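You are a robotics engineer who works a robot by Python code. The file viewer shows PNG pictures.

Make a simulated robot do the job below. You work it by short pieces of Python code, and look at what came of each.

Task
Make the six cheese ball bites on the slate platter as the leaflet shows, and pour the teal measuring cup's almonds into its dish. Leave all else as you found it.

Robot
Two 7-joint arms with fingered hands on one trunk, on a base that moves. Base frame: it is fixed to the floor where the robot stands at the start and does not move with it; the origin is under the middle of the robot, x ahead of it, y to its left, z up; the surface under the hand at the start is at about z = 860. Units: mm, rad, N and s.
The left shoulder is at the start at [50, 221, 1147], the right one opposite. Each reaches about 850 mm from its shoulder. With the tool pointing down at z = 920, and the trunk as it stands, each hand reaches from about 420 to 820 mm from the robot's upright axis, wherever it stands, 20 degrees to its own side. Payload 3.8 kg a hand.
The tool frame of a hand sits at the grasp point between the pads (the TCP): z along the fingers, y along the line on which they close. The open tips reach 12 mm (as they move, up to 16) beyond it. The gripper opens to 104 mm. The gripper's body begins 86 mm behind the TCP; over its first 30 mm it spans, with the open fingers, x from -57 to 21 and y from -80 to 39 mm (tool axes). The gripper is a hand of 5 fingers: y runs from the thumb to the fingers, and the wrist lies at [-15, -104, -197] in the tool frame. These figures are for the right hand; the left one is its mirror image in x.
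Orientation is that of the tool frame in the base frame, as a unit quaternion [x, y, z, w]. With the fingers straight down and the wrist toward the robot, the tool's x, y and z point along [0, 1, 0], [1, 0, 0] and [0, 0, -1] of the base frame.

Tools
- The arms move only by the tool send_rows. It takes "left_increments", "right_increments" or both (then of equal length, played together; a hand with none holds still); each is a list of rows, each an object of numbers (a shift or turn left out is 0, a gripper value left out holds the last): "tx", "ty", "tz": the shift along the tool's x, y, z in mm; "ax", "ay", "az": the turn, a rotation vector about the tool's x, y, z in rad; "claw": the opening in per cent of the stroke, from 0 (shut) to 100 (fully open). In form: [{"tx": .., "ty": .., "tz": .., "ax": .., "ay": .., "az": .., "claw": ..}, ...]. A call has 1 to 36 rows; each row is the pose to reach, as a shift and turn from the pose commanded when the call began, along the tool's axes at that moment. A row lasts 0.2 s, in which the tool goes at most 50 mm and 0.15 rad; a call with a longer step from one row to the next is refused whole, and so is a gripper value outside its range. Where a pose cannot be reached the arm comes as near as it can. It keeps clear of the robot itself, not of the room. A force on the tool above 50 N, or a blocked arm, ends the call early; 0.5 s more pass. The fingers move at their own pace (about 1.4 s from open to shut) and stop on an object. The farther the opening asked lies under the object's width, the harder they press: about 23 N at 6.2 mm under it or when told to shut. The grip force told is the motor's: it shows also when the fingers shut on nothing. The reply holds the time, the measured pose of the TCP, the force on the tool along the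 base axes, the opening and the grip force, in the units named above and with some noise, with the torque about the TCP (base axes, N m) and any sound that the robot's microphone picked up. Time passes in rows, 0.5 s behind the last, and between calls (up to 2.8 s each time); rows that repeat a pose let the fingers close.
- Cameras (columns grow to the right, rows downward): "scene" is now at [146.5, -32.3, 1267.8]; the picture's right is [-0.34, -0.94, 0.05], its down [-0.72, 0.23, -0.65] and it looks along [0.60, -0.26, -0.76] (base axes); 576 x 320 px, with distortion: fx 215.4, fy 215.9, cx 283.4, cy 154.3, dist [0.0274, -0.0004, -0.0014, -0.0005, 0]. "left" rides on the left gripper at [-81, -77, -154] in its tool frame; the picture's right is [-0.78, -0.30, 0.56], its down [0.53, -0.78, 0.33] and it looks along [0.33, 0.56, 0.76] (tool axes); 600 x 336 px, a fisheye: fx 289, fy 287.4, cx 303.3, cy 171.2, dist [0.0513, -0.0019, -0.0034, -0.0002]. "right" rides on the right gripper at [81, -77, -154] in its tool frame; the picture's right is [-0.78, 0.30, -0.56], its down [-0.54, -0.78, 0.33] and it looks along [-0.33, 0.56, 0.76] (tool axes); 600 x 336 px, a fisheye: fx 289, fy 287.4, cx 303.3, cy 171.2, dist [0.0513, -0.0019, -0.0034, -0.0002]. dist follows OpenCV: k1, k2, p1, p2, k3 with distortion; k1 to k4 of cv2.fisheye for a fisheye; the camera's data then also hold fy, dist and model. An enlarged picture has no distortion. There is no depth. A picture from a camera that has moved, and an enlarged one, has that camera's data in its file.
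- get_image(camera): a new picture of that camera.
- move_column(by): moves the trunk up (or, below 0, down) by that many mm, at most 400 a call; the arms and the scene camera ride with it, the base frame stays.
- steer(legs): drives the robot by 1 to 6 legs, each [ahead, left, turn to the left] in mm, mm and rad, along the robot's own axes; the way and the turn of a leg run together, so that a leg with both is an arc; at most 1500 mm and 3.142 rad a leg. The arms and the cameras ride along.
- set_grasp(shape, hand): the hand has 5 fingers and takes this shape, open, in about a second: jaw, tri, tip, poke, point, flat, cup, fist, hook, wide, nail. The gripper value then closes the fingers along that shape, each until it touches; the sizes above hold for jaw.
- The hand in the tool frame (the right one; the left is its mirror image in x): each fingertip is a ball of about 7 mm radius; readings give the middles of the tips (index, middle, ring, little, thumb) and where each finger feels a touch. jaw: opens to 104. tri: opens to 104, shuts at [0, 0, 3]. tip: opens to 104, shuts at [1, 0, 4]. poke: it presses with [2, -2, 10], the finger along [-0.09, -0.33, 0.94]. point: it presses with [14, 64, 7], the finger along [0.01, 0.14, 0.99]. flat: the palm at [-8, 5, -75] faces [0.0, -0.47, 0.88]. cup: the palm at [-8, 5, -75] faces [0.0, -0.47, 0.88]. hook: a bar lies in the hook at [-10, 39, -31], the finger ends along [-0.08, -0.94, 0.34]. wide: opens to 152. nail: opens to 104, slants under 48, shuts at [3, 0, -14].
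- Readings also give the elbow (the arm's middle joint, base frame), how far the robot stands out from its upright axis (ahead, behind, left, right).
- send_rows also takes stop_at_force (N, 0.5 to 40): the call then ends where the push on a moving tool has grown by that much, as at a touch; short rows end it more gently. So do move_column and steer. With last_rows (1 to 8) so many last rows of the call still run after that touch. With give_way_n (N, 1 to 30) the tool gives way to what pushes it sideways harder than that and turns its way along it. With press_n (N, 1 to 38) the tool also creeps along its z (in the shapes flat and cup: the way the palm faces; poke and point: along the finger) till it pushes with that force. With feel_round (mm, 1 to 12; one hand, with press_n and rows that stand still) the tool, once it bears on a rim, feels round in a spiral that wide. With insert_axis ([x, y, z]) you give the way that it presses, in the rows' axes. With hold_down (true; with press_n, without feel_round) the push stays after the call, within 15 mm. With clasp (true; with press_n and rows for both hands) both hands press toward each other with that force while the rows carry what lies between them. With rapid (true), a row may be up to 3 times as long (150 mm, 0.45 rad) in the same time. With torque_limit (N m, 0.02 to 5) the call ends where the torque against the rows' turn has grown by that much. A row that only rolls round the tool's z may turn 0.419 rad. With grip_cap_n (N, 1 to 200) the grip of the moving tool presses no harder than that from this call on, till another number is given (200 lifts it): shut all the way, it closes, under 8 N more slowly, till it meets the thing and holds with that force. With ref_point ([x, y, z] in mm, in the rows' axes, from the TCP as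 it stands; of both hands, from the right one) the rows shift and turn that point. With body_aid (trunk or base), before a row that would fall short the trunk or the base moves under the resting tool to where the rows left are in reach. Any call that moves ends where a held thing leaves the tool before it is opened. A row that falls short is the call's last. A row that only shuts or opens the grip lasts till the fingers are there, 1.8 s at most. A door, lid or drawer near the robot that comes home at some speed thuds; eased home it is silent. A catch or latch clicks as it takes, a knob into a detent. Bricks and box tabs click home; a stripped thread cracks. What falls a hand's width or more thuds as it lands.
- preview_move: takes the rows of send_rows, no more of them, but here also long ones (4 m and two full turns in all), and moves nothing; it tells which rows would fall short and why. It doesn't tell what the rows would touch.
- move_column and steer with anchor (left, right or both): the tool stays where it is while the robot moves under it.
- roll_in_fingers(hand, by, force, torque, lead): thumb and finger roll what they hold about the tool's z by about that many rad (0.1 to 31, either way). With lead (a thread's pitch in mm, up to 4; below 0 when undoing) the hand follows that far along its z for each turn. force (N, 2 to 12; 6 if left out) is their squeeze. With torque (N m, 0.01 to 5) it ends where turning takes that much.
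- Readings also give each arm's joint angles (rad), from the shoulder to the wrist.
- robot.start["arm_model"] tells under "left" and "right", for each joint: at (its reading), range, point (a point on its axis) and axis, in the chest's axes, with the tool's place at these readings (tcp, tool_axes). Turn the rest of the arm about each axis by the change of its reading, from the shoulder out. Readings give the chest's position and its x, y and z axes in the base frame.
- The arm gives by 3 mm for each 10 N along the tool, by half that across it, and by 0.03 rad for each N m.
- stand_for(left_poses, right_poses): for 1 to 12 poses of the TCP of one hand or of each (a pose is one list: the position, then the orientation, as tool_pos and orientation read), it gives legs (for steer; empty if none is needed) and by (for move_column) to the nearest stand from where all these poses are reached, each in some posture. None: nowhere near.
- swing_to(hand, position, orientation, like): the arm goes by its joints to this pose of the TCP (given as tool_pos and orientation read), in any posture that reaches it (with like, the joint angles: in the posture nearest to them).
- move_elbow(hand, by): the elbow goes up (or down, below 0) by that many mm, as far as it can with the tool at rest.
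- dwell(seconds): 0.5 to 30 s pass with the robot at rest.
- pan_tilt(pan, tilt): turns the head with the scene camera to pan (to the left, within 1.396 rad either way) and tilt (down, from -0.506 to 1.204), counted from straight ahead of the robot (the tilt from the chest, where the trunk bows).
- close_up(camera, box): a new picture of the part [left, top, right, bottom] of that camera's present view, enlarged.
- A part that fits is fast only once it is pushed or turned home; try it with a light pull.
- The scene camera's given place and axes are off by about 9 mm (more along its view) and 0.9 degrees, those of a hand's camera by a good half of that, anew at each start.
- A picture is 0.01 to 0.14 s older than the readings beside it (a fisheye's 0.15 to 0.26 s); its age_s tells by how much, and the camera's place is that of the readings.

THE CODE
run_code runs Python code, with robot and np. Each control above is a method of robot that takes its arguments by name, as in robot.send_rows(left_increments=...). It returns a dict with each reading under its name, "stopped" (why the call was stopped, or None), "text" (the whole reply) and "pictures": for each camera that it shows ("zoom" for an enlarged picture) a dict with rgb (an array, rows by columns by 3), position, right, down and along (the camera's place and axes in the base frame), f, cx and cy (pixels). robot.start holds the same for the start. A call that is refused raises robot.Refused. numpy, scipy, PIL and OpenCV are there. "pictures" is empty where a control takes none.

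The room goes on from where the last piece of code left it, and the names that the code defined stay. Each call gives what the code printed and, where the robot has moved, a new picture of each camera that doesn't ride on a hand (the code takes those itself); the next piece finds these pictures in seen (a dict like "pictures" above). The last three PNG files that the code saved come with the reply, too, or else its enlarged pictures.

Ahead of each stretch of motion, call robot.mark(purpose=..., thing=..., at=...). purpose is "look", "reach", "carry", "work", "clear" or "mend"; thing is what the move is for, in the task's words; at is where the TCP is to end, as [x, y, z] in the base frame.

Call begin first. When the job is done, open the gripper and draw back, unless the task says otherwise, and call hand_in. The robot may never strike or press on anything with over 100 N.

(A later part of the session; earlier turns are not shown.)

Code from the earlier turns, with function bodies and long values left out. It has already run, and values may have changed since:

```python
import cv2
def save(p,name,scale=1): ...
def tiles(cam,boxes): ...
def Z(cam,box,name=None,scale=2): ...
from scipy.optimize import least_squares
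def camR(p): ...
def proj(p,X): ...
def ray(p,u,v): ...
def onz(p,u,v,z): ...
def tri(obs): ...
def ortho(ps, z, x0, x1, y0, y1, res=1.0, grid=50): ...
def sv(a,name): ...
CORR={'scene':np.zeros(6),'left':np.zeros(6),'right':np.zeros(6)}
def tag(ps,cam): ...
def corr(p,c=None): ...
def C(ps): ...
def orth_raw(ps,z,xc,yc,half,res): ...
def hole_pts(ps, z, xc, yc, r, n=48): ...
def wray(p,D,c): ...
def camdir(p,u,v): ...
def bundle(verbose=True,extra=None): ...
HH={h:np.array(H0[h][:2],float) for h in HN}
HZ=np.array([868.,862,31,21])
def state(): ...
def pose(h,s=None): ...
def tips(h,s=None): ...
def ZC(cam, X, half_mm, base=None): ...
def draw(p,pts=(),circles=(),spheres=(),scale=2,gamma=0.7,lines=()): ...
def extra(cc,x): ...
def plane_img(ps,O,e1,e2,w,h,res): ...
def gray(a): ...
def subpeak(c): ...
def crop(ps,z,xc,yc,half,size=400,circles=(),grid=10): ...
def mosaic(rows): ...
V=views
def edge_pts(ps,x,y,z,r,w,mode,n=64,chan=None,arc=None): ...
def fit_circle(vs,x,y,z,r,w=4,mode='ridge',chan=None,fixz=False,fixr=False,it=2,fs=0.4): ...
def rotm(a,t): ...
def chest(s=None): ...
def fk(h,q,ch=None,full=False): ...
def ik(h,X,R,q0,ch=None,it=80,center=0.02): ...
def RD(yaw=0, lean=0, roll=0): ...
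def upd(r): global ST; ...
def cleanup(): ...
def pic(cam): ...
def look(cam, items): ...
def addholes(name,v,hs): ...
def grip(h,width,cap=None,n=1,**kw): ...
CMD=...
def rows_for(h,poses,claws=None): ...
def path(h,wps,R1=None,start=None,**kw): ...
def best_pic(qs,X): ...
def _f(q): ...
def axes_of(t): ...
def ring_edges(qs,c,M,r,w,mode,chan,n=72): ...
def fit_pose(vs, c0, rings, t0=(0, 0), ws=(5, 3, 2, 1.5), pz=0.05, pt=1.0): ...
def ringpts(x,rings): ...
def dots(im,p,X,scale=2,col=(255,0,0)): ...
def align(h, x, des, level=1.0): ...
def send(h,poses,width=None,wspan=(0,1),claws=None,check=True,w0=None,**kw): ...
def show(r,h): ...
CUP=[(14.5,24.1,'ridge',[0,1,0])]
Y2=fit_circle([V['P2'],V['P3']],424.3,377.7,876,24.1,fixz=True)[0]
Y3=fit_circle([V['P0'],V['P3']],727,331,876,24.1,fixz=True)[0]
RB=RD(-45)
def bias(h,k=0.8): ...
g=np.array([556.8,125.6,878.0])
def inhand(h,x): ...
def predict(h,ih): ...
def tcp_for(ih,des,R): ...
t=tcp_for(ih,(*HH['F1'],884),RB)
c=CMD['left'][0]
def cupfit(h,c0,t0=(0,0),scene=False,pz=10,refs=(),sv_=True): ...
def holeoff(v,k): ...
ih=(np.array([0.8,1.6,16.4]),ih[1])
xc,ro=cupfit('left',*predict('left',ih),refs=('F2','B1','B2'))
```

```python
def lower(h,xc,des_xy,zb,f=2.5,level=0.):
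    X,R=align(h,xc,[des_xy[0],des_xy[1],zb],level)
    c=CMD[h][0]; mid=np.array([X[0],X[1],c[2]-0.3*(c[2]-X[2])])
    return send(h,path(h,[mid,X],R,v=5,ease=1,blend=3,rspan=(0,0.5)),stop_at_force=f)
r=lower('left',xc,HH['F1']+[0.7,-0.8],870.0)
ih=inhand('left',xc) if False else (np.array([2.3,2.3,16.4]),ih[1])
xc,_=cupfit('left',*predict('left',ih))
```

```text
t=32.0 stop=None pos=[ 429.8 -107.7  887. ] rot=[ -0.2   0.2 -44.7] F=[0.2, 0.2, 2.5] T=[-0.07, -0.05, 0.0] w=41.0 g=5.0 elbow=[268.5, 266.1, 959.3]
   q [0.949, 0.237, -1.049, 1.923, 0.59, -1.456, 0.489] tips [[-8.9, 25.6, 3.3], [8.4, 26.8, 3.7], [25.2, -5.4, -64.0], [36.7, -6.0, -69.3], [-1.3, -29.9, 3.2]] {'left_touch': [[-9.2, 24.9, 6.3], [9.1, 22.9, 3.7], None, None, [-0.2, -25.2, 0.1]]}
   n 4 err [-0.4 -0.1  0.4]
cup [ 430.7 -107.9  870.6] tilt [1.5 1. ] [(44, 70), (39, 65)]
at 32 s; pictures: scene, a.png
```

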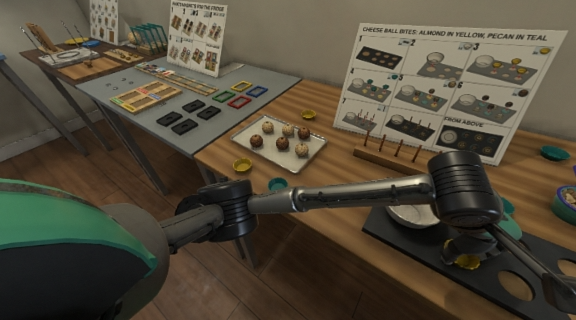

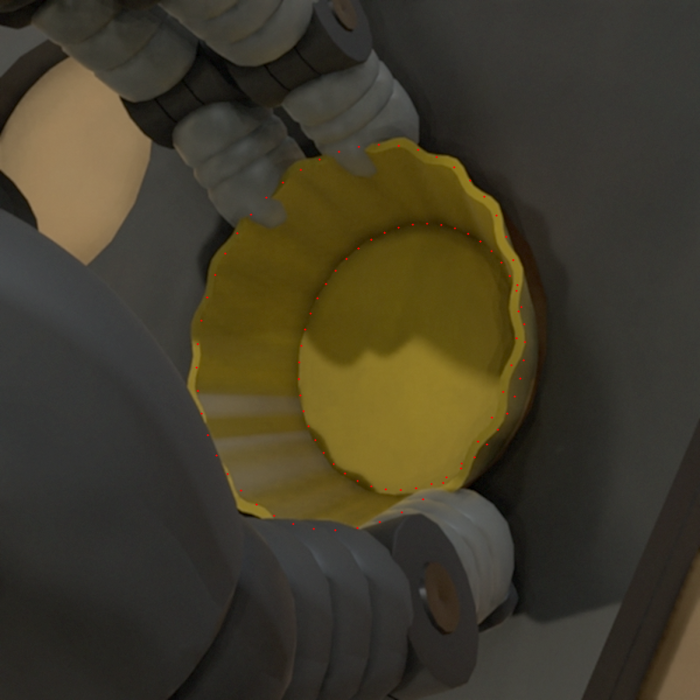

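```python
def release_go(h,thing,wopen,nxt,at,wps,R1,wnext=None,up=None,**kw):
    robot.mark(purpose='clear',thing=thing,at=[float(x) for x in CMD[h][0]+[0,0,30]])
    r=grip(h,wopen)
    robot.mark(purpose='reach',thing=nxt,at=[float(x) for x in at])
    c=CMD[h][0]
    return send(h,path(h,[(c[0],c[1],up or wps[0][2])]+list(wps),R1,**kw),width=wnext,wspan=(0.3,0.9),w0=wopen)
def cupcheck(k,cam='scene',h=None):
    v=look(cam,[((*HH[k],878),36)])
    x,inl=fit_pose([v],(*HH[k],HZ[1]),CUP+[(0.6,17.5,'edge',None)],ws=(3,2,1.5),pz=3,pt=1)
    print('check',k,(x[:3]-[*HH[k],HZ[1]]).round(1),np.degrees(x[3:]).round(1),inl)
    im=dots(draw(v[1],circles=[((*HH[k],HZ[0]),21.5)],scale=1.5),v[1],ringpts(x,CUP+[(0.6,17.5)]),scale=1.5); cleanup(); return im
def hoverfit(h,Y):
    v=look(h,[(Y[:3],45)]); f=fit_circle([v],Y[0],Y[1],875.6,24.1,fixz=True); print('seen',f,'free z',fit_circle([v],Y[0],Y[1],875.6,24.13,fixr=True)[0])
    sv(draw(v[1],circles=[(f[0][:3],24.1)],spheres=[(x,7) for x in tips(h)[[0,1,4]]],scale=1.2),'a.png'); cleanup()
    return f[0]
r=release_go('left','yellow cup',58,'yellow cup',[424,376,878],[(Y2[0],Y2[1],955),(Y2[0],Y2[1],900)],RB,wnext=64,blend=45,v=48)
f=hoverfit('left',Y2)
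sv(cupcheck('F1'),'b.png')
s=look('scene',[((*HH[k],872),36) for k in ('F2','B1','B2')]); [holeoff(s,k) for k in ('F2','B1','B2')]; cleanup()
```

```text
t=33.6 stop=None pos=[ 429.5 -107.4  886.7] rot=[ -0.1   0.2 -44.7] F=[0.0, -0.3, 3.1] T=[0.05, 0.05, 0.0] w=61.0 g=4.8 elbow=[269.2, 263.1, 960.2]
   q [0.949, 0.239, -1.049, 1.923, 0.59, -1.456, 0.489] tips [[-9.3, 40.2, 4.0], [8.4, 38.3, 3.3], [24.6, -7.2, -57.1], [36.1, -8.1, -63.7], [0.6, -35.7, 3.8]] {'left_mean force': [-0.24, 0.35, 2.44], 'left_touch': [None, [12.9, 38.0, 12.0], None, None, [-4.4, -40.3, 12.6]]}
t=34.5 stop=stopped in row 3 (left hand): the held thing left the tool; the commanded pose is now the measured one pos=[ 430.5 -106.9  897.1] rot=[ -0.1   0.2 -44.7] F=[-0.3, 0.3, 0.2] T=[0.0, -0.04, -0.02] w=57.0 g=0.0 elbow=[273.4, 261.3, 961.1]
   q [0.96, 0.23, -1.031, 1.93, 0.602, -1.482, 0.485] tips [[-8.9, 35.7, 3.5], [8.8, 35.4, 4.0], [25.0, -7.7, -54.7], [36.4, -8.0, -62.3], [0.6, -35.7, 3.8]] {}
   n 15 err [   6.4 -483.3   -2.9]
Traceback (most recent call last):
  File "code34", line 14, in hoverfit
    v=look(h,[(Y[:3],45)]); f=fit_circle([v],Y[0],Y[1],875.6,24.1,fixz=True); print('seen',f,'free z',fit_circle([v],Y[0],Y[1],875.6,24.13,fixr=True)[0])
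                              ~~~~~~~~~~^^^^^^^^^^^^^^^^^^^^^^^^^^^^^^^^^^^^
  File "code12", line 31, in fit_circle
    p=least_squares(rr,p).x
      ~~~~~~~~~~~~~^^^^^^
  File "code12", line 29, in rr
    e=res(q); e=np.sign(e)*np.sqrt(np.log1p((e/fs)**2))
  File "code12", line 27, in res
    return np.concatenate(e)
           ~~~~~~~~~~~~~~^^^
ValueError: need at least one array to concatenate
at 35 s; pictures: scene
```

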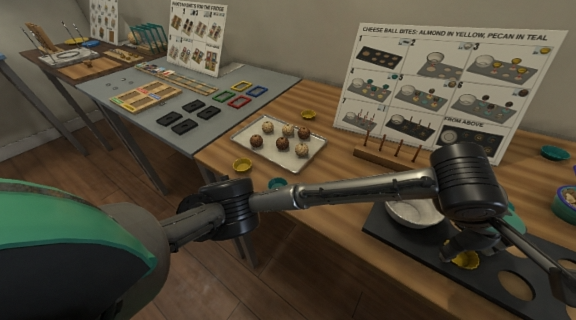

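```python
sv(cupcheck('F1','left'),'b.png')
c=CMD['left'][0]
r=send('left',path('left',[(c[0],c[1],955),(Y2[0],Y2[1],955),(Y2[0],Y2[1],900)],RB,blend=45,v=48),width=64,wspan=(0.3,0.9),w0=58)
f=hoverfit('left',Y2)
sv(cupcheck('F1'),'c.png')
s=look('scene',[((*HH[k],872),36) for k in ('F2','B1','B2')]); [holeoff(s,k) for k in ('F2','B1','B2')]; cleanup()
```

```text
check F1 [ 0.3  0.  -0.2] [-0.4  0.8] [(63, 72), (42, 65)]
t=37.7 stop=None pos=[425.7 376.2 897.8] rot=[ -0.1   0.1 -44.8] F=[-0.7, 0.5, -0.1] T=[0.03, 0.03, -0.01] w=63.3 g=0.0 elbow=[46.8, 481.2, 1005.4]
   q [-0.086, 1.04, 0.415, 1.955, 1.506, -1.358, -0.621] tips [[-9.2, 37.7, 3.9], [8.8, 39.6, 3.9], [25.0, -7.7, -54.7], [36.4, -8.0, -62.3], [0.5, -39.6, 2.5]] {}
   n 14 err [ 1.6 -0.2 -2.2]
seen (array([422.57, 376.42, 875.6 ,  23.79]), 59, 64) free z [424.07 376.48 873.21  24.13]
check F1 [1.2 0.3 0.1] [-0.2  0.1] [(62, 72), (39, 63)]
 ref F2 [0. 0.] 25 25
 ref B1 [0.  0.1] 48 48
 ref B2 [0. 0.] 34 34
at 38 s; pictures: scene, b.png, a.png, c.png
```

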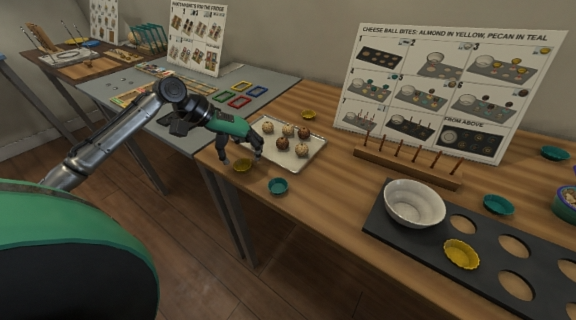

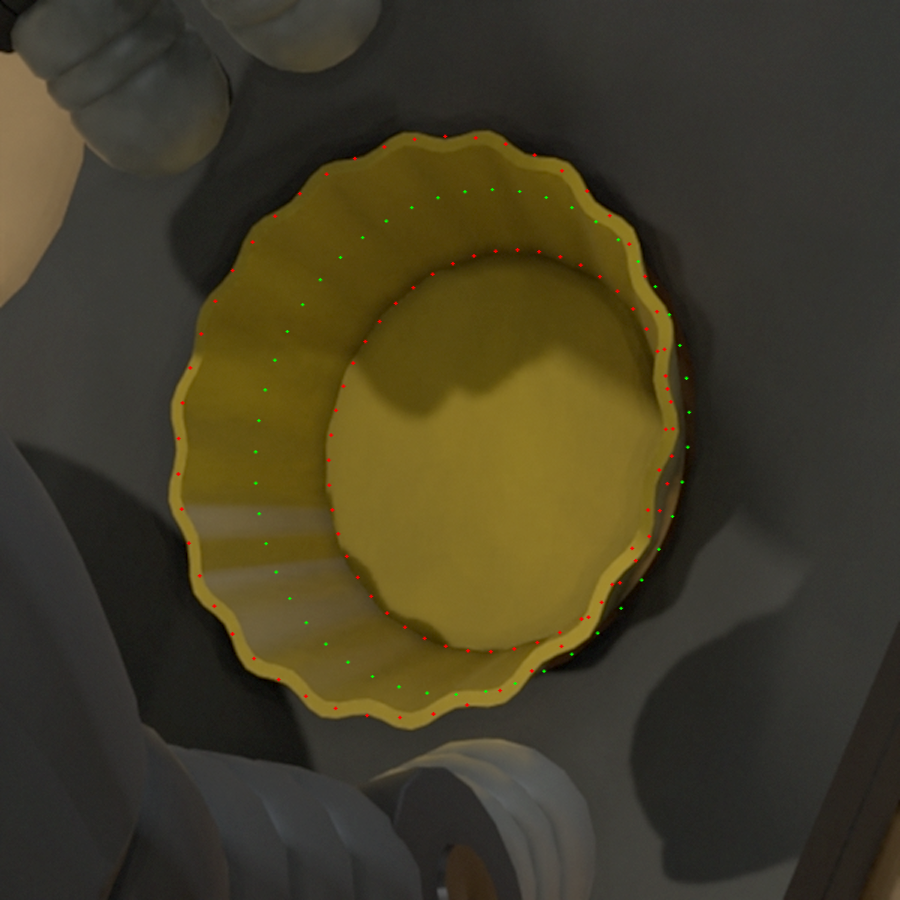

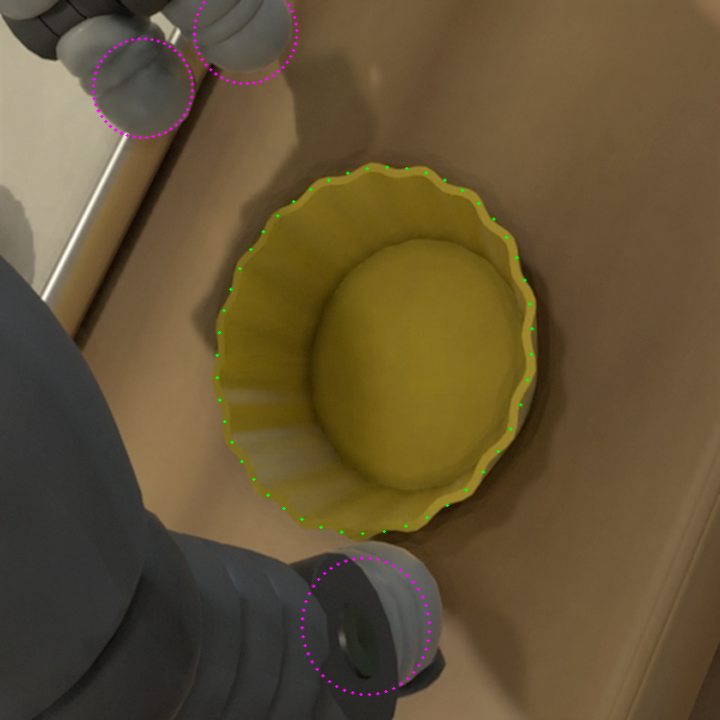

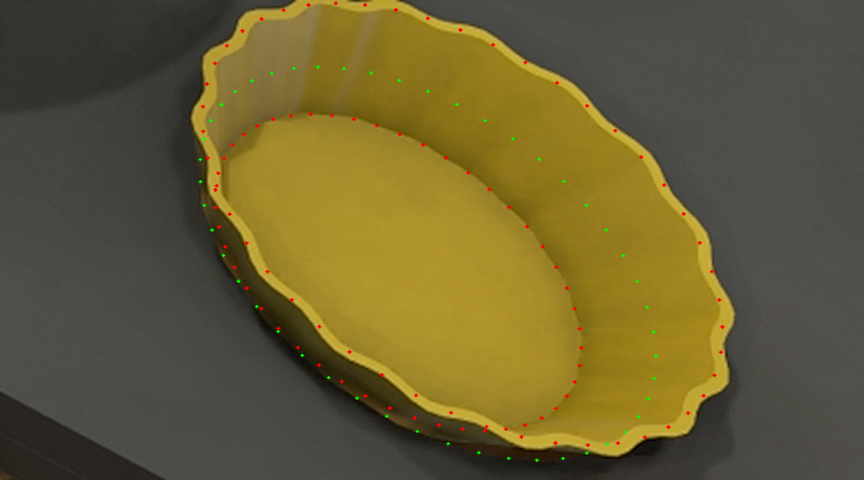

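```python
def hoverfit(h,Y):
    v=look(h,[(Y[:3],45)]); f=fit_circle([v],Y[0],Y[1],875.4,24.13,fixr=True); z=0.75*f[0][2]+0.25*875.5
    f2=fit_circle([v],f[0][0],f[0][1],z,24.1,fixz=True); print('seen',f,f2)
    sv(draw(v[1],circles=[(f2[0][:3],24.1)],spheres=[(x,7) for x in tips(h)[[0,1,4]]],scale=1.2),'h.png'); cleanup()
    return f2[0]
def pick_cup(h,f,R):
    g=np.array([f[0],f[1],f[2]+3.0])-R.apply([0,1.0,0])
    r=send(h,path(h,[g+(CMD[h][0]-pose(h)[0])*[0.6,0.6,0.6]],R,v=11))
    assert not r['stopped']
    r=grip(h,36,cap=5)
    xc,_=cupfit(h,(f[0],f[1],f[2]-14.5))
    ih=inhand(h,xc); print('ih',ih); return ih
def carry_cup(h,ih,k,R,name,zc=960,via=(),refs=(),**kw):
    t=tcp_for(ih,(*HH[k],884),R); c=CMD[h][0]
    robot.mark(purpose='carry',thing=name,at=[float(t[0]),float(t[1]),888])
    kw={**dict(blend=45,v=45),**kw}
    r=send(h,path(h,[(c[0],c[1],zc),*via,(t[0],t[1],zc),t],R,**kw)); assert not r['stopped']
    xc,ro=cupfit(h,*predict(h,ih),refs=refs); print(inhand(h,xc),'off',(xc[:2]-HH[k]).round(1),'refs',ro)
    return xc,ro
f=hoverfit('left',Y2)
ih=pick_cup('left',f,RB)
```

```text
seen (array([423.99, 376.49, 873.32,  24.13]), 59, 64) (array([423.65, 376.48, 873.87,  24.04]), 60, 64)
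t=38.8 stop=None pos=[422.  378.3 877.5] rot=[ -0.1   0.1 -44.8] F=[-0.3, -0.4, 0.0] T=[0.0, 0.03, -0.01] w=63.3 g=0.0 elbow=[38.7, 474.3, 997.5]
   q [-0.122, 1.004, 0.412, 1.951, 1.478, -1.333, -0.654] tips [[-9.2, 37.7, 3.9], [8.8, 39.6, 3.9], [25.0, -7.7, -54.7], [36.4, -8.0, -62.3], [0.5, -39.6, 2.5]] {}
   n 4 err [ 0.   1.  -0.7]
t=40.0 stop=None pos=[422.  378.2 877.6] rot=[ -0.1   0.1 -44.8] F=[0.3, -0.3, 0.4] T=[-0.01, -0.03, 0.0] w=43.3 g=5.3 elbow=[38.7, 474.3, 997.5]
   q [-0.122, 1.004, 0.412, 1.951, 1.478, -1.333, -0.654] tips [[-9.0, 27.4, 4.0], [9.1, 27.8, 3.0], [25.0, -7.6, -59.6], [36.1, -7.2, -65.8], [-0.1, -29.4, 3.3]] {'left_mean force': [0.0, -0.18, 0.39], 'left_touch': [[-8.0, 22.7, 1.0], [7.3, 23.1, 1.4], None, None, [-1.3, -23.3, -0.4]]}
cup [426.6 376.4 859.4] tilt [ 0.5 -1.7] [(47, 63), (38, 60)]
ih (array([ 2.0256,  4.5094, 18.197 ]), array([-0.0289, -0.0162, -0.9994]))
at 40 s; pictures: scene, h.png, a.png
```

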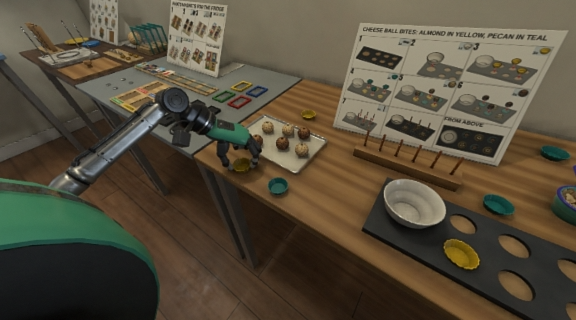

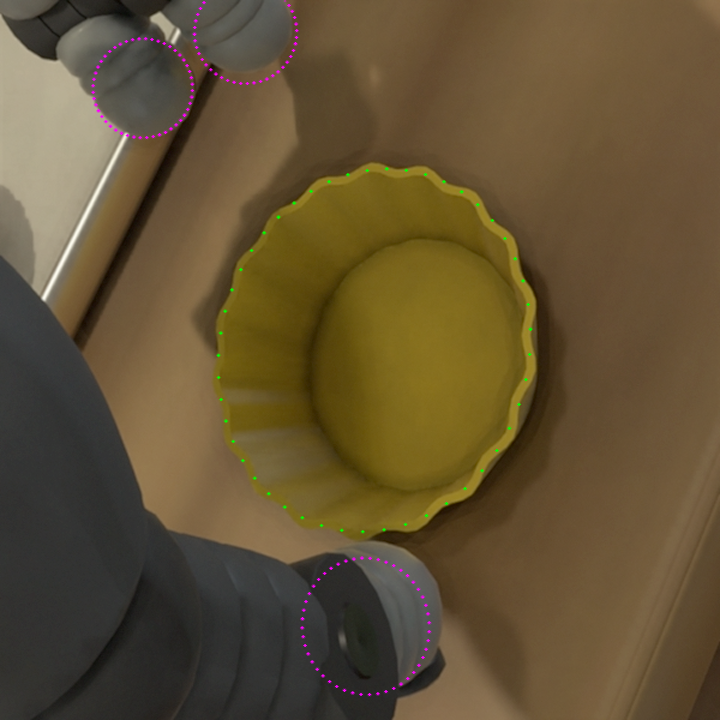

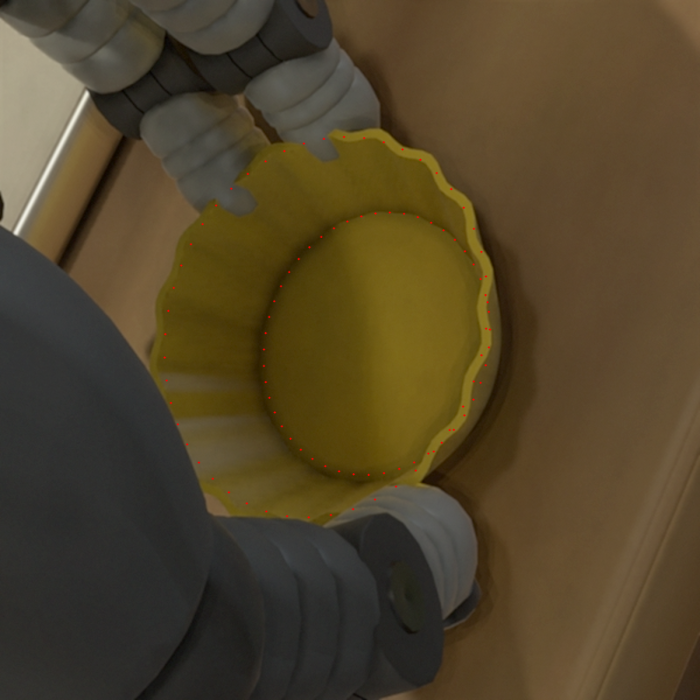

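```python
xc,_=cupfit('left',*predict('left',ih),pz=0.3); ih=inhand('left',xc); print(ih)
xc,ro=carry_cup('left',ih,'B2',RB,'yellow cup',refs=('F3','B3','F2'))
```

```text
cup [422.3 377.  866.6] tilt [ 1.5 -1.3] [(43, 63), (49, 68)]
(array([-0.5668,  1.0763, 11.05  ]), array([-0.0364,  0.0021, -0.9993]))
t=44.1 stop=None pos=[ 500.7 -187.1  892.7] rot=[  0.1   0.1 -44.8] F=[-0.7, 0.3, -0.7] T=[-0.02, -0.04, -0.02] w=41.7 g=5.5 elbow=[306.7, 188.6, 1009.9]
   q [1.166, -0.021, -1.121, 1.436, 0.663, -1.297, 0.438] tips [[-9.0, 27.4, 4.0], [9.1, 27.8, 3.0], [24.1, -4.7, -64.1], [36.9, -5.4, -68.3], [-0.1, -29.4, 3.3]] {'left_touch': [[-7.0, 23.1, 1.2], [6.3, 23.2, 2.2], None, None, [-1.5, -24.4, 0.4]]}
   n 18 err [ 0.5 -0.5 -2.4]
cup [ 499.5 -187.   881.6] tilt [1.3 0.7] [(48, 68), (39, 60)]
 ref F3 [-0.1 -0.5] 48 48
 ref B3 [-0.2 -0.6] 48 48
 ref F2 [-0.2 -0.7] 29 48
(array([-0.8448, -0.9057, 11.087 ]), array([-0.0074,  0.0228, -0.9997])) off [-1.1  0.7] refs [-0.1459 -0.5817]
at 44 s; pictures: scene, a.png
```

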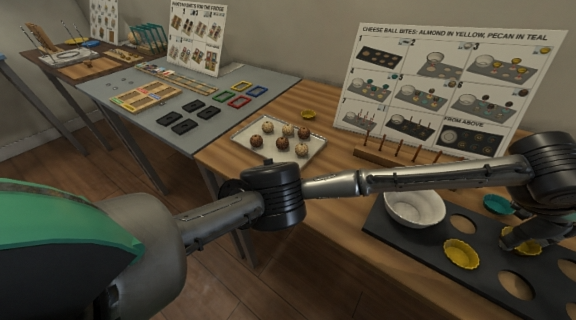

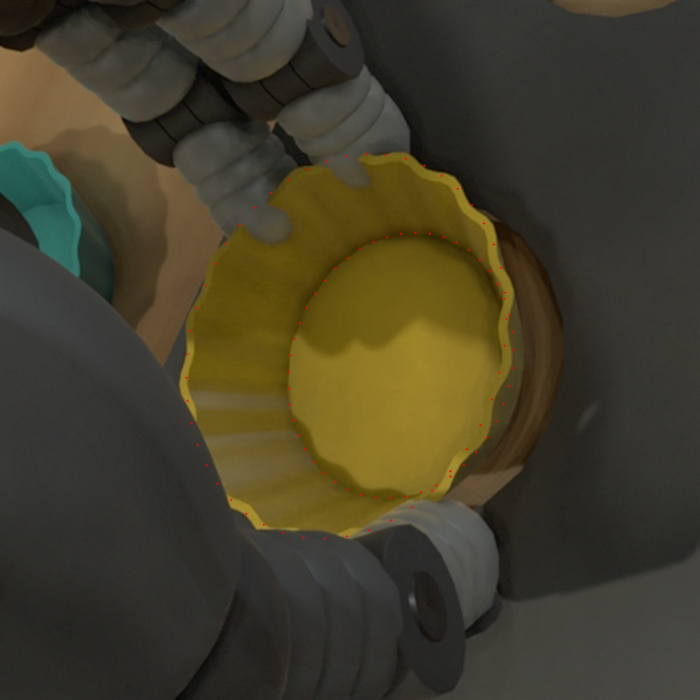

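```python
p,R=pose('left'); c0=p+R.apply([0.5,1,16.5])
v=look('left',[(c0+[0,0,10],42)]); w=look('right',[(c0+[0,0,10],42),((*HH['F2'],872),34),((*HH['B3'],872),34),((*HH['F3'],872),34)]); s=look('scene',[(c0+[0,0,10],36)])
[holeoff(w,k) for k in ('F2','B3','F3')]
RG=CUP+[(0.6,17.5,'edge',None)]
for rg in (RG,RG[:1],RG[1:]):
    x,inl=fit_pose([v,w],c0,rg,ws=(4,2.5,1.5,1.5),pz=0.2,pt=6); print(x[:3].round(1),np.degrees(x[3:]).round(1),inl,inhand('left',x)[0])
x,inl=fit_pose([v,w],c0,RG,ws=(4,2.5,1.5,1.5),pz=0.2,pt=6)
cir=[((*HH['B2'],HZ[0]),21.5)]
sv(np.hstack([dots(draw(u[1],circles=cir,scale=1.4),u[1],ringpts(x,RG),1.4) for u in (v,w)]),'a.png'); sv(dots(draw(s[1],circles=cir),s[1],ringpts(x,RG)),'b.png'); cleanup()
```

```text
ref F2 [-0.1 -0.7] 35 48
 ref B3 [-0.1 -0.7] 39 48
 ref F3 [-0.  -0.6] 41 48
[ 499.9 -187.   880.9] [0.6 0.3] [(103, 132), (81, 133)] [-0.4623 -0.6028 11.7836]
[ 499.9 -186.8  881.1] [1.1 0.3] [(110, 130)] [-0.4092 -0.7611 11.5916]
[ 499.9 -187.6  880.7] [ 3.6 -0.2] [(80, 130)] [-0.9868 -0.2018 11.9679]
at 44 s; pictures: a.png, b.png
```

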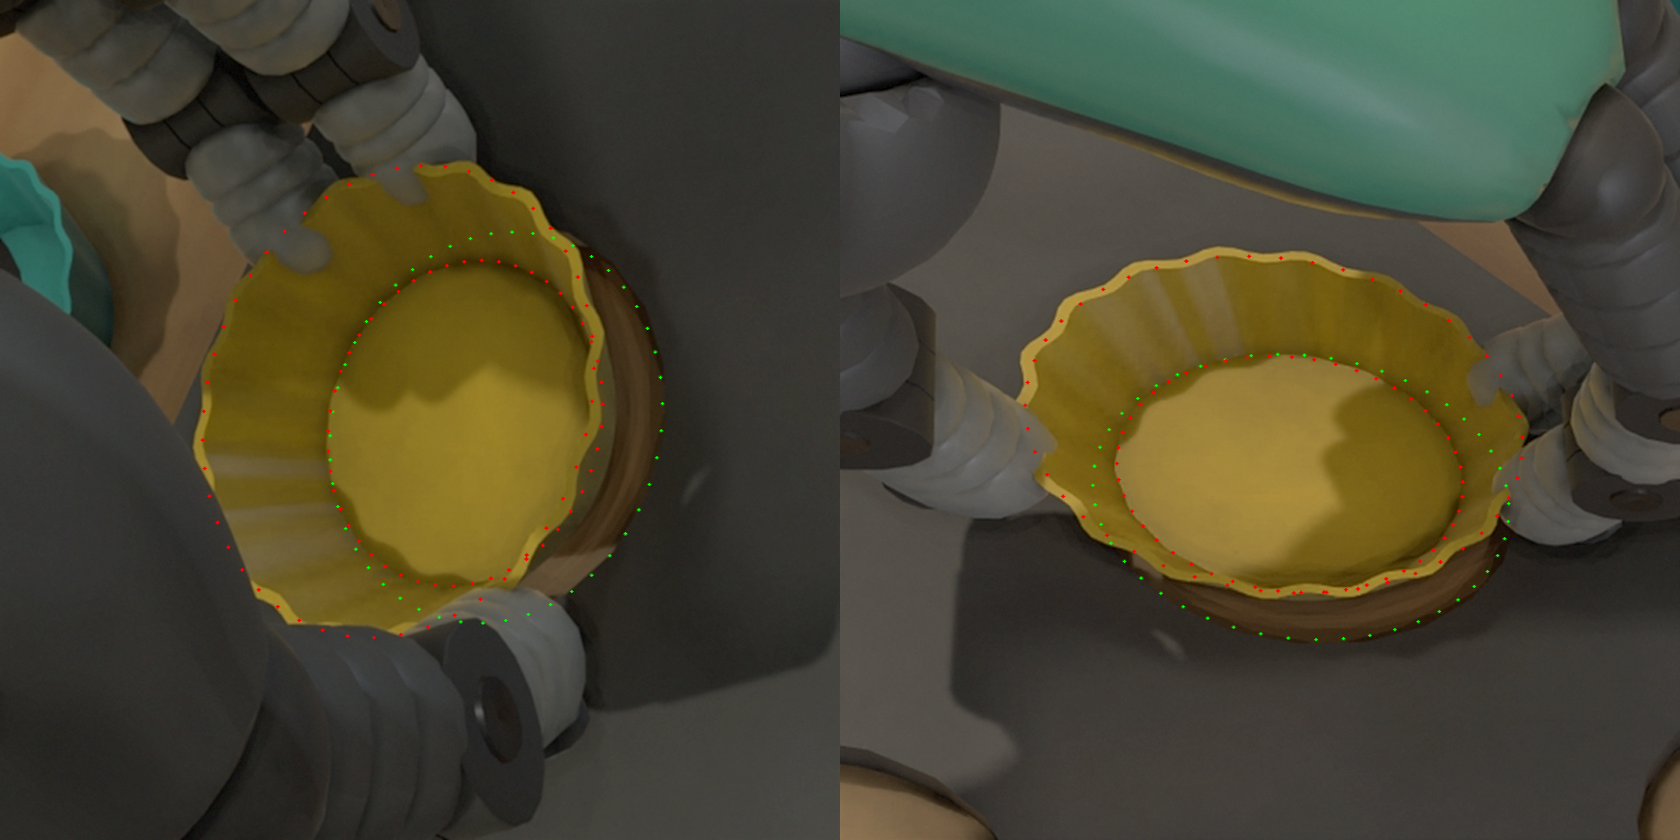

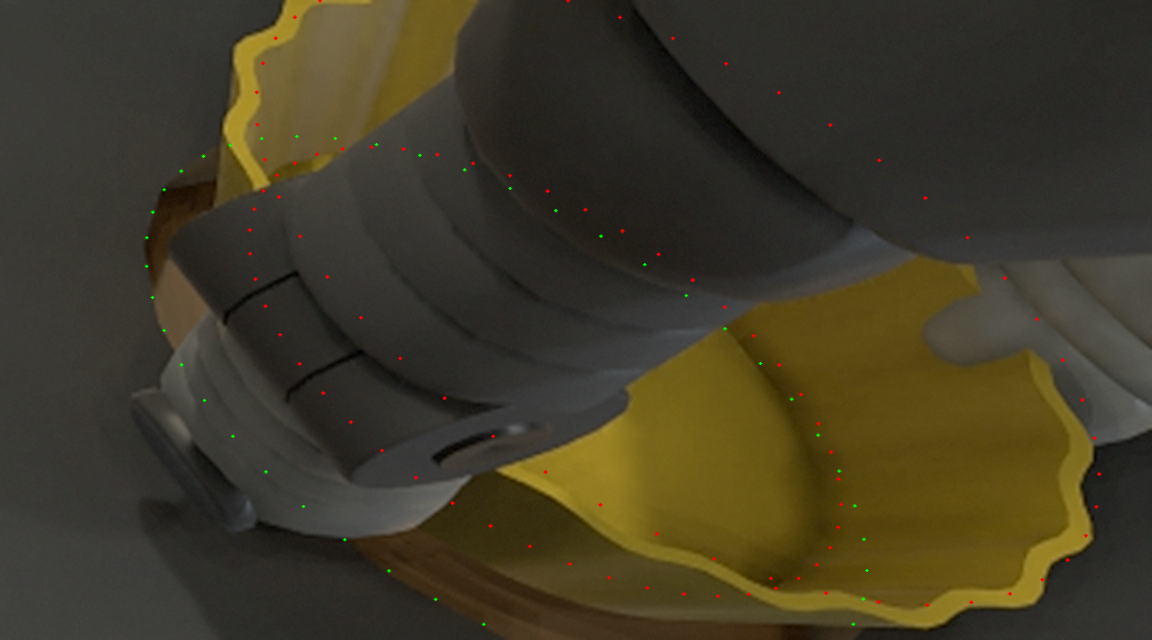

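```python
def lower_cup(h,x,des_xy,ztcp=888.6):
    p,R=pose(h); d=np.array([des_xy[0]-x[0],des_xy[1]-x[1],ztcp-p[2]]); c=CMD[h][0]
    return send(h,path(h,[c+d*[1,1,0.4],c+d],None,v=5,ease=1,blend=3),stop_at_force=2.5)
r=lower_cup('left',x,HH['B2']+[-0.1,-0.65])
c0=pose('left')[0]+pose('left')[1].apply([-0.5,-0.6,11.8])
v=look('left',[(c0+[0,0,10],42)]); w=look('right',[(c0+[0,0,10],42)])
x,inl=fit_pose([v,w],c0,RG,ws=(3,2,1.5),pz=0.2,pt=6); print(x[:3].round(1),np.degrees(x[3:]).round(1),inl,inhand('left',x)[0]); cleanup()
```

```text
t=44.8 stop=None pos=[ 499.8 -188.2  889.3] rot=[  0.    0.2 -44.8] F=[0.3, -0.6, -0.2] T=[-0.02, 0.01, -0.01] w=41.7 g=5.1 elbow=[304.6, 188.7, 1004.0]
   q [1.162, -0.024, -1.124, 1.426, 0.66, -1.288, 0.436] tips [[-9.0, 27.4, 4.0], [9.1, 27.8, 3.0], [24.1, -4.7, -64.1], [36.9, -5.4, -68.3], [-0.1, -29.4, 3.3]] {'left_touch': [[-8.5, 22.8, 1.4], [6.7, 22.6, 2.2], None, None, [-1.4, -24.8, 0.2]]}
   n 2 err [-0.9 -0.2 -1.7]
[ 501.1 -187.5  875.5] [1.1 0.3] [(60, 113), (78, 125)] [ 1.3878  0.4494 13.7541]
at 45 s; pictures: scene, 305_zoom.png, 307_zoom.png
```

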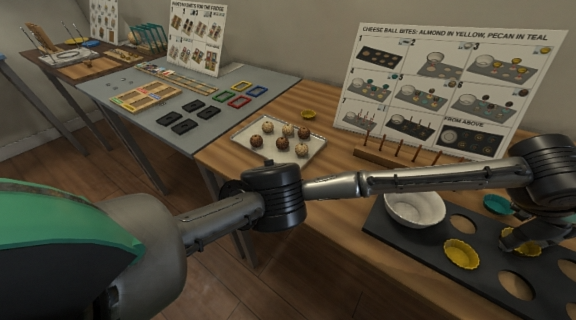

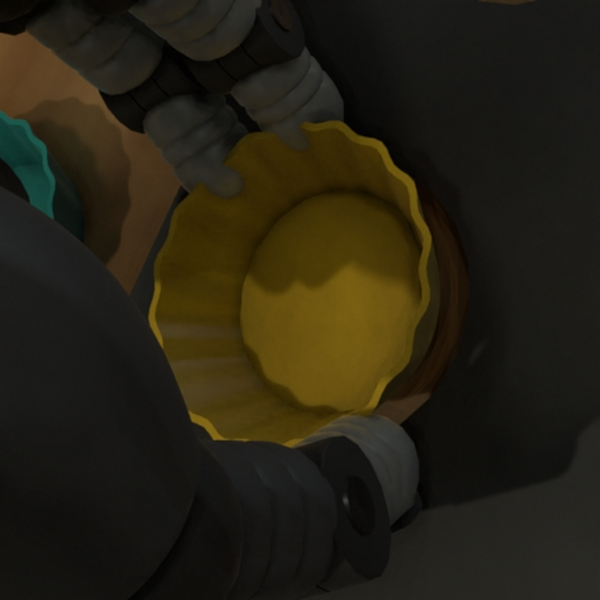

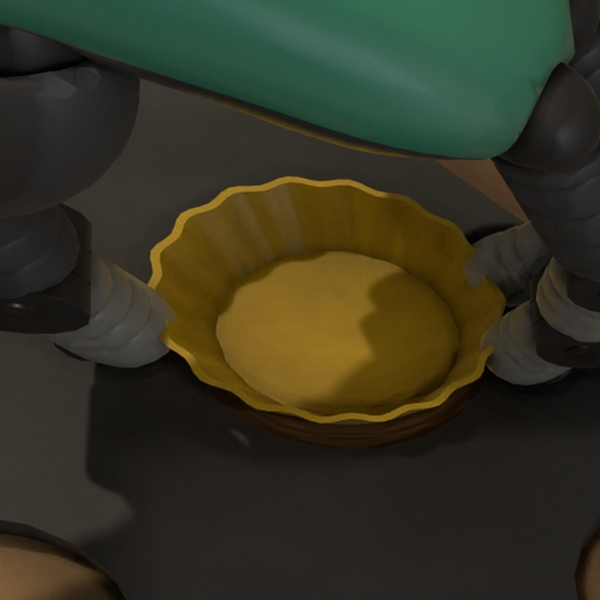

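```python
robot.mark(purpose='clear',thing='yellow cup',at=[500,-188,950])
r=grip('left',58)
sv(np.hstack([cupcheck('B2','left'),cupcheck('B2','right')]),'b.png')
R3=RD(-15)
c=CMD['left'][0]
pp=path('left',[(c[0],c[1],965),(560,100,985),(Y3[0]-15,Y3[1]-15,960),(Y3[0],Y3[1],925),(Y3[0],Y3[1],900)],R3,blend=45,v=48,rspan=(0.2,0.85))
pv=send('left',pp,check='only'); print(len(pp))
```

```text
t=46.6 stop=None pos=[ 499.7 -188.3  889.6] rot=[ -0.1   0.1 -44.8] F=[-0.2, -1.2, -0.4] T=[0.0, 0.02, -0.01] w=57.5 g=0.2 elbow=[304.6, 188.7, 1004.0]
   q [1.162, -0.024, -1.124, 1.428, 0.66, -1.288, 0.436] tips [[-9.1, 35.9, 3.6], [9.3, 35.9, 4.9], [25.5, -6.4, -57.8], [36.3, -9.5, -62.1], [-0.7, -36.6, 2.7]] {'left_mean force': [-0.1, 0.22, 0.01]}
check B2 [-0.3 -1.   0.3] [-0.6  0.2] [(54, 72), (45, 67)]
check B2 [-0.4 -1.1  0.1] [-1.6  0.3] [(64, 72), (45, 66)]
every row is in reach
left fingertips at the last pose, as now bent (base frame): [[760.0, 314.0, 896.0], [765.0, 331.0, 896.0], [729.0, 358.0, 957.0], [728.0, 369.0, 962.0], [692.0, 341.0, 897.0]]
17
at 47 s; pictures: scene, b.png
```

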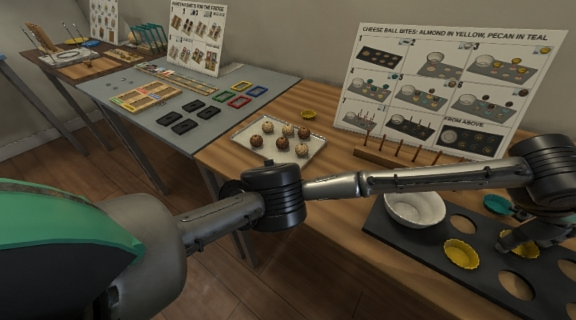

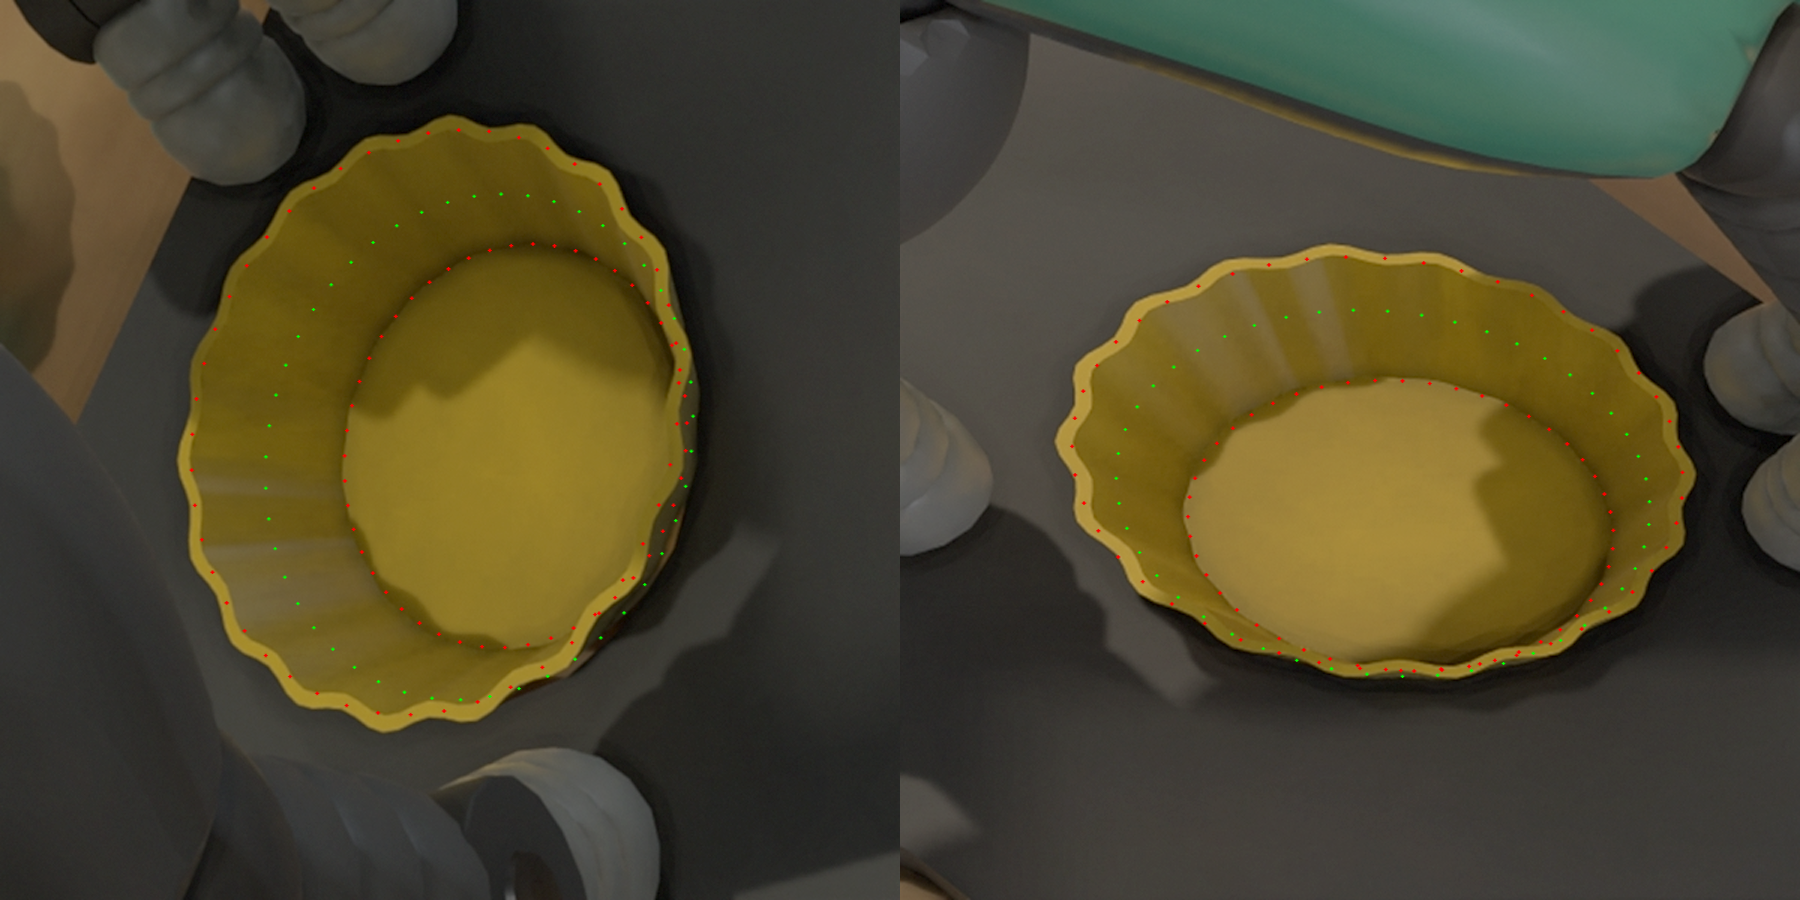

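```python
robot.mark(purpose='reach',thing='yellow cup',at=[728,331,878])
pp=path('left',[(c[0],c[1],965),(545,120,980),(Y3[0]-15,Y3[1]-8,955),(Y3[0],Y3[1],925),(Y3[0],Y3[1],900)],R3,blend=45,v=48,rspan=(0.2,0.85))
r=send('left',pp,width=64,wspan=(0.3,0.9),w0=58)
f=hoverfit('left',Y3)
V['P4']=look('scene',[((630,100,910),45),((630,20,910),45),((630,-60,910),45)]); cleanup()
```

```text
t=50.5 stop=None pos=[726.4 329.7 899.7] rot=[  0.    0.2 -15. ] F=[1.2, -0.5, 1.3] T=[0.04, -0.02, -0.02] w=62.8 g=0.0 elbow=[303.2, 349.7, 1066.8]
   q [1.321, 0.517, -0.688, 0.723, 1.012, -1.096, -0.298] tips [[-8.7, 37.5, 3.8], [8.9, 37.4, 4.1], [24.7, -7.1, -55.2], [36.3, -9.5, -62.1], [-0.4, -39.6, 2.6]] {}
   n 17 err [-2.1 -1.3 -0.3]
seen (array([729.44, 329.6 , 875.85,  24.13]), 61, 63) (array([729.47, 329.66, 875.76,  24.15]), 62, 64)
at 51 s; pictures: scene, h.png
```

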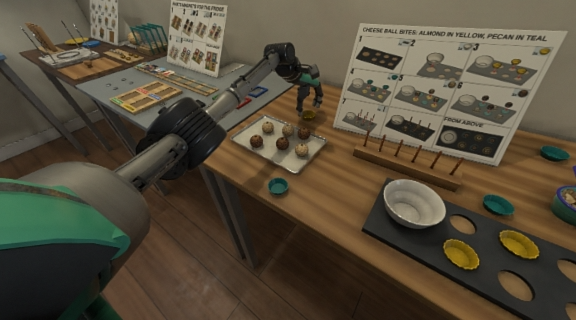

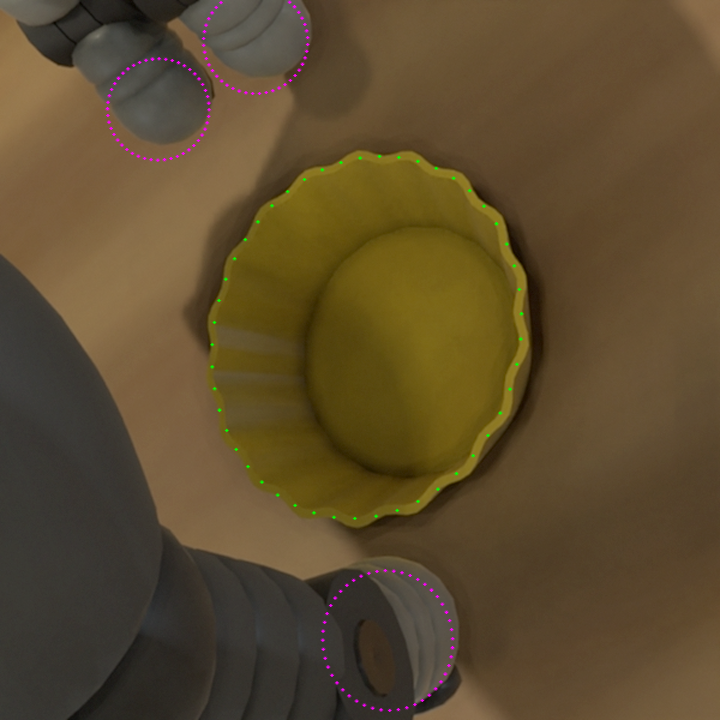

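```python
RG=CUP+[(0.6,17.5,'edge',None)]
def heldcup(h,ih,cams,refs=()):
    c0,t0=predict(h,ih); vs=[]; offs=[]
    for cam in cams:
        v=look(cam,[(c0+[0,0,10],42)]+[((*HH[k],872),34) for k in refs])
        if len(v)>1:
            vs.append(v); offs+=[o for o in (holeoff(v,k) for k in refs) if o is not None]
    best=None
    for dz in (-2.5,0,2.5):
        d=c0-vs[0][0]['position']; c=c0+d/d[2]*dz
        x,inl=fit_pose(vs,c,RG,t0=t0,ws=(3,2,1.5,1.2),pz=0.3,pt=6); sc=sum(i[0] for i in inl)
        if best is None or sc>best[0]: best=(sc,x,inl)
    _,x,inl=best
    print('cup',x[:3].round(1),'tilt',np.degrees(x[3:]).round(1),inl,'ih',inhand(h,x)[0].round(1))
    ims=[dots(draw(u[1],scale=700/u[1]['rgb'].shape[0]),u[1],ringpts(x,RG),700/u[1]['rgb'].shape[0]) for u in vs]
    sv(np.hstack([i[:699] for i in ims]),'a.png'); cleanup()
    return x,(np.median(offs,0) if offs else np.zeros(2))
def pick_cup(h,f,R,dz=3.0):
    g=np.array([f[0],f[1],f[2]+dz])-R.apply([0,0.5,0])
    r=send(h,path(h,[g+(CMD[h][0]-pose(h)[0])*[0.6,0.6,0.6]],R,v=11))
    assert not r['stopped']
    r=grip(h,36,cap=5)
    assert 37<r[h+'_width']<47
    x,_=heldcup(h,(np.array([0,0,13.]),np.array([0,0,-1.])),[h])
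    return inhand(h,x)
def carry_cup(h,ih,k,R,name,cams,zc=960,via=(),refs=(),**kw):
    t=tcp_for(ih,(*HH[k],884),R); c=CMD[h][0]
    robot.mark(purpose='carry',thing=name,at=[float(t[0]),float(t[1]),889])
    kw={**dict(blend=45,v=45),**kw}
    r=send(h,path(h,[(c[0],c[1],zc),*via,(t[0],t[1],zc),t],R,**kw)); assert not r['stopped']
    xc,ro=heldcup(h,ih,cams,refs); print('off',(xc[:2]-HH[k]).round(1),'refs',ro)
    return xc,ro
ih=pick_cup('left',f,R3)
xc,ro=carry_cup('left',ih,'F3',RB,'yellow cup',['left','right'],zc=955,via=[(530,130,975)],refs=('B3','F2'),rspan=(0.1,0.7))
```

```text
t=51.7 stop=None pos=[729.9 330.3 877.4] rot=[  0.   0. -15.] F=[0.0, 0.4, 0.9] T=[0.01, 0.02, 0.02] w=62.8 g=0.1 elbow=[304.5, 343.5, 1067.6]
   q [1.311, 0.49, -0.682, 0.661, 1.016, -1.051, -0.335] tips [[-8.7, 37.5, 3.8], [8.9, 37.4, 4.1], [24.7, -7.1, -55.2], [36.3, -9.5, -62.1], [-0.4, -39.6, 2.6]] {}
   n 4 err [-0.3 -0.3 -1.5]
t=52.8 stop=None pos=[730.  330.5 877.6] rot=[  0.   0. -15.] F=[-0.4, -1.0, 0.9] T=[0.02, -0.01, -0.03] w=43.4 g=4.8 elbow=[304.5, 343.5, 1067.6]
   q [1.311, 0.49, -0.684, 0.663, 1.016, -1.051, -0.335] tips [[-8.9, 27.6, 3.8], [9.6, 29.4, 3.7], [24.9, -7.0, -60.1], [36.1, -7.4, -67.4], [0.3, -29.6, 2.4]] {'left_mean force': [0.15, 0.25, -0.01], 'left_touch': [[-6.2, 22.9, 2.2], [7.5, 24.1, 2.5], None, None, [-0.1, -24.0, 1.3]]}
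cup [727.4 331.5 864.2] tilt [2.2 1.2] [(51, 67), (54, 65)] ih [ 0.3 -2.8 13.4]
t=57.4 stop=None pos=[ 421.3 -258.   896.6] rot=[  0.    0.2 -44.7] F=[-0.3, -0.3, -0.3] T=[0.07, -0.03, -0.01] w=43.0 g=5.0 elbow=[330.4, 154.1, 1074.1]
   q [1.452, -0.131, -1.489, 1.454, 0.829, -1.203, 0.852] tips [[-8.9, 27.6, 3.8], [7.9, 28.1, 4.5], [25.4, -6.0, -64.5], [37.0, -6.3, -70.1], [0.2, -29.2, 3.3]] {'left_touch': [[-7.4, 22.3, 2.2], [8.0, 24.3, 1.7], None, None, [0.4, -24.2, 1.3]]}
   n 20 err [ 0.6 -0.6 -0.8]
 ref B3 [-0.2 -0.8] 24 48
 ref F2 [-0.5 -0.2] 29 36
 ref B3 none
 ref F2 none
cup [ 421.4 -257.7  880.6] tilt [ 2.6 -1.3] [(96, 128), (85, 120)] ih [ 0.3 -0.1 16. ]
off [ 2.4 -2.4] refs [-0.3263 -0.4642]
at 57 s; pictures: scene, a.png
```

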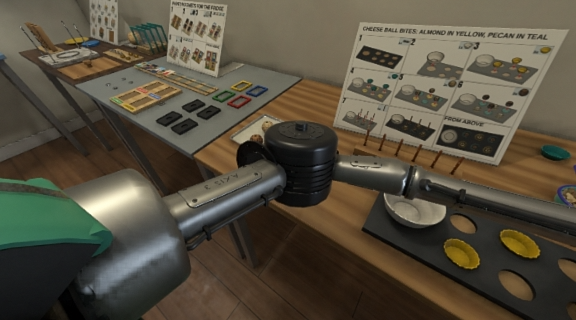

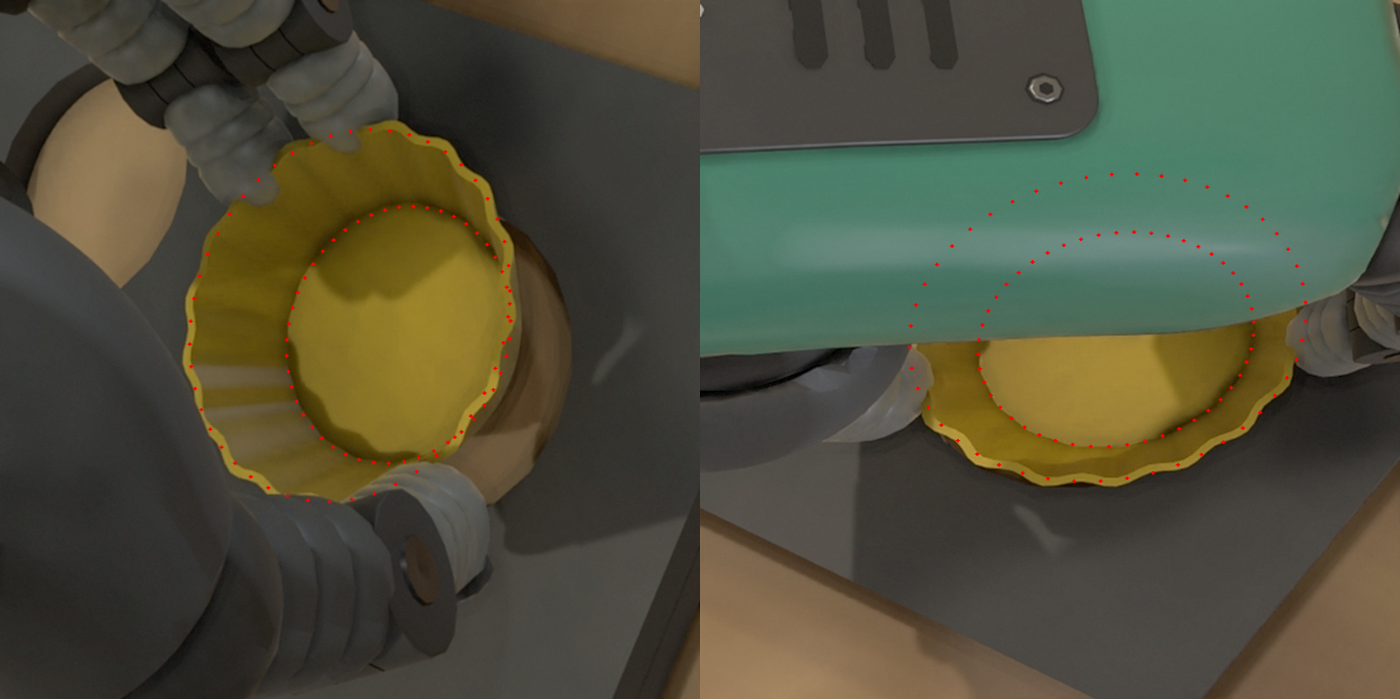

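```python
r=lower_cup('left',xc,HH['F3']+ro,888.8)
x,_=heldcup('left',inhand('left',xc) if False else (np.array([0.3,-0.1,15.]),np.array([0,0,-1.])),['left','right']); print(x[:2]-HH['F3'])
```

```text
t=58.3 stop=None pos=[ 418.5 -253.9  889.2] rot=[  0.    0.2 -44.7] F=[1.1, 0.1, 0.4] T=[0.0, -0.01, 0.01] w=43.0 g=4.5 elbow=[328.2, 158.6, 1070.6]
   q [1.438, -0.119, -1.499, 1.475, 0.815, -1.199, 0.864] tips [[-8.9, 27.6, 3.8], [7.9, 28.1, 4.5], [25.4, -6.0, -64.5], [37.0, -6.3, -70.1], [0.2, -29.2, 3.3]] {'left_touch': [[-7.3, 23.3, 2.3], [8.2, 24.0, 1.8], None, None, [0.5, -24.1, 1.4]]}
   n 3 err [ 0.6  1.6 -0.4]
cup [ 418.8 -255.6  874.1] tilt [ 2.  -0.9] [(86, 124), (89, 115)] ih [-1.   1.5 15.1]
[-0.1514 -0.3586]
at 58 s; pictures: scene, a.png
```

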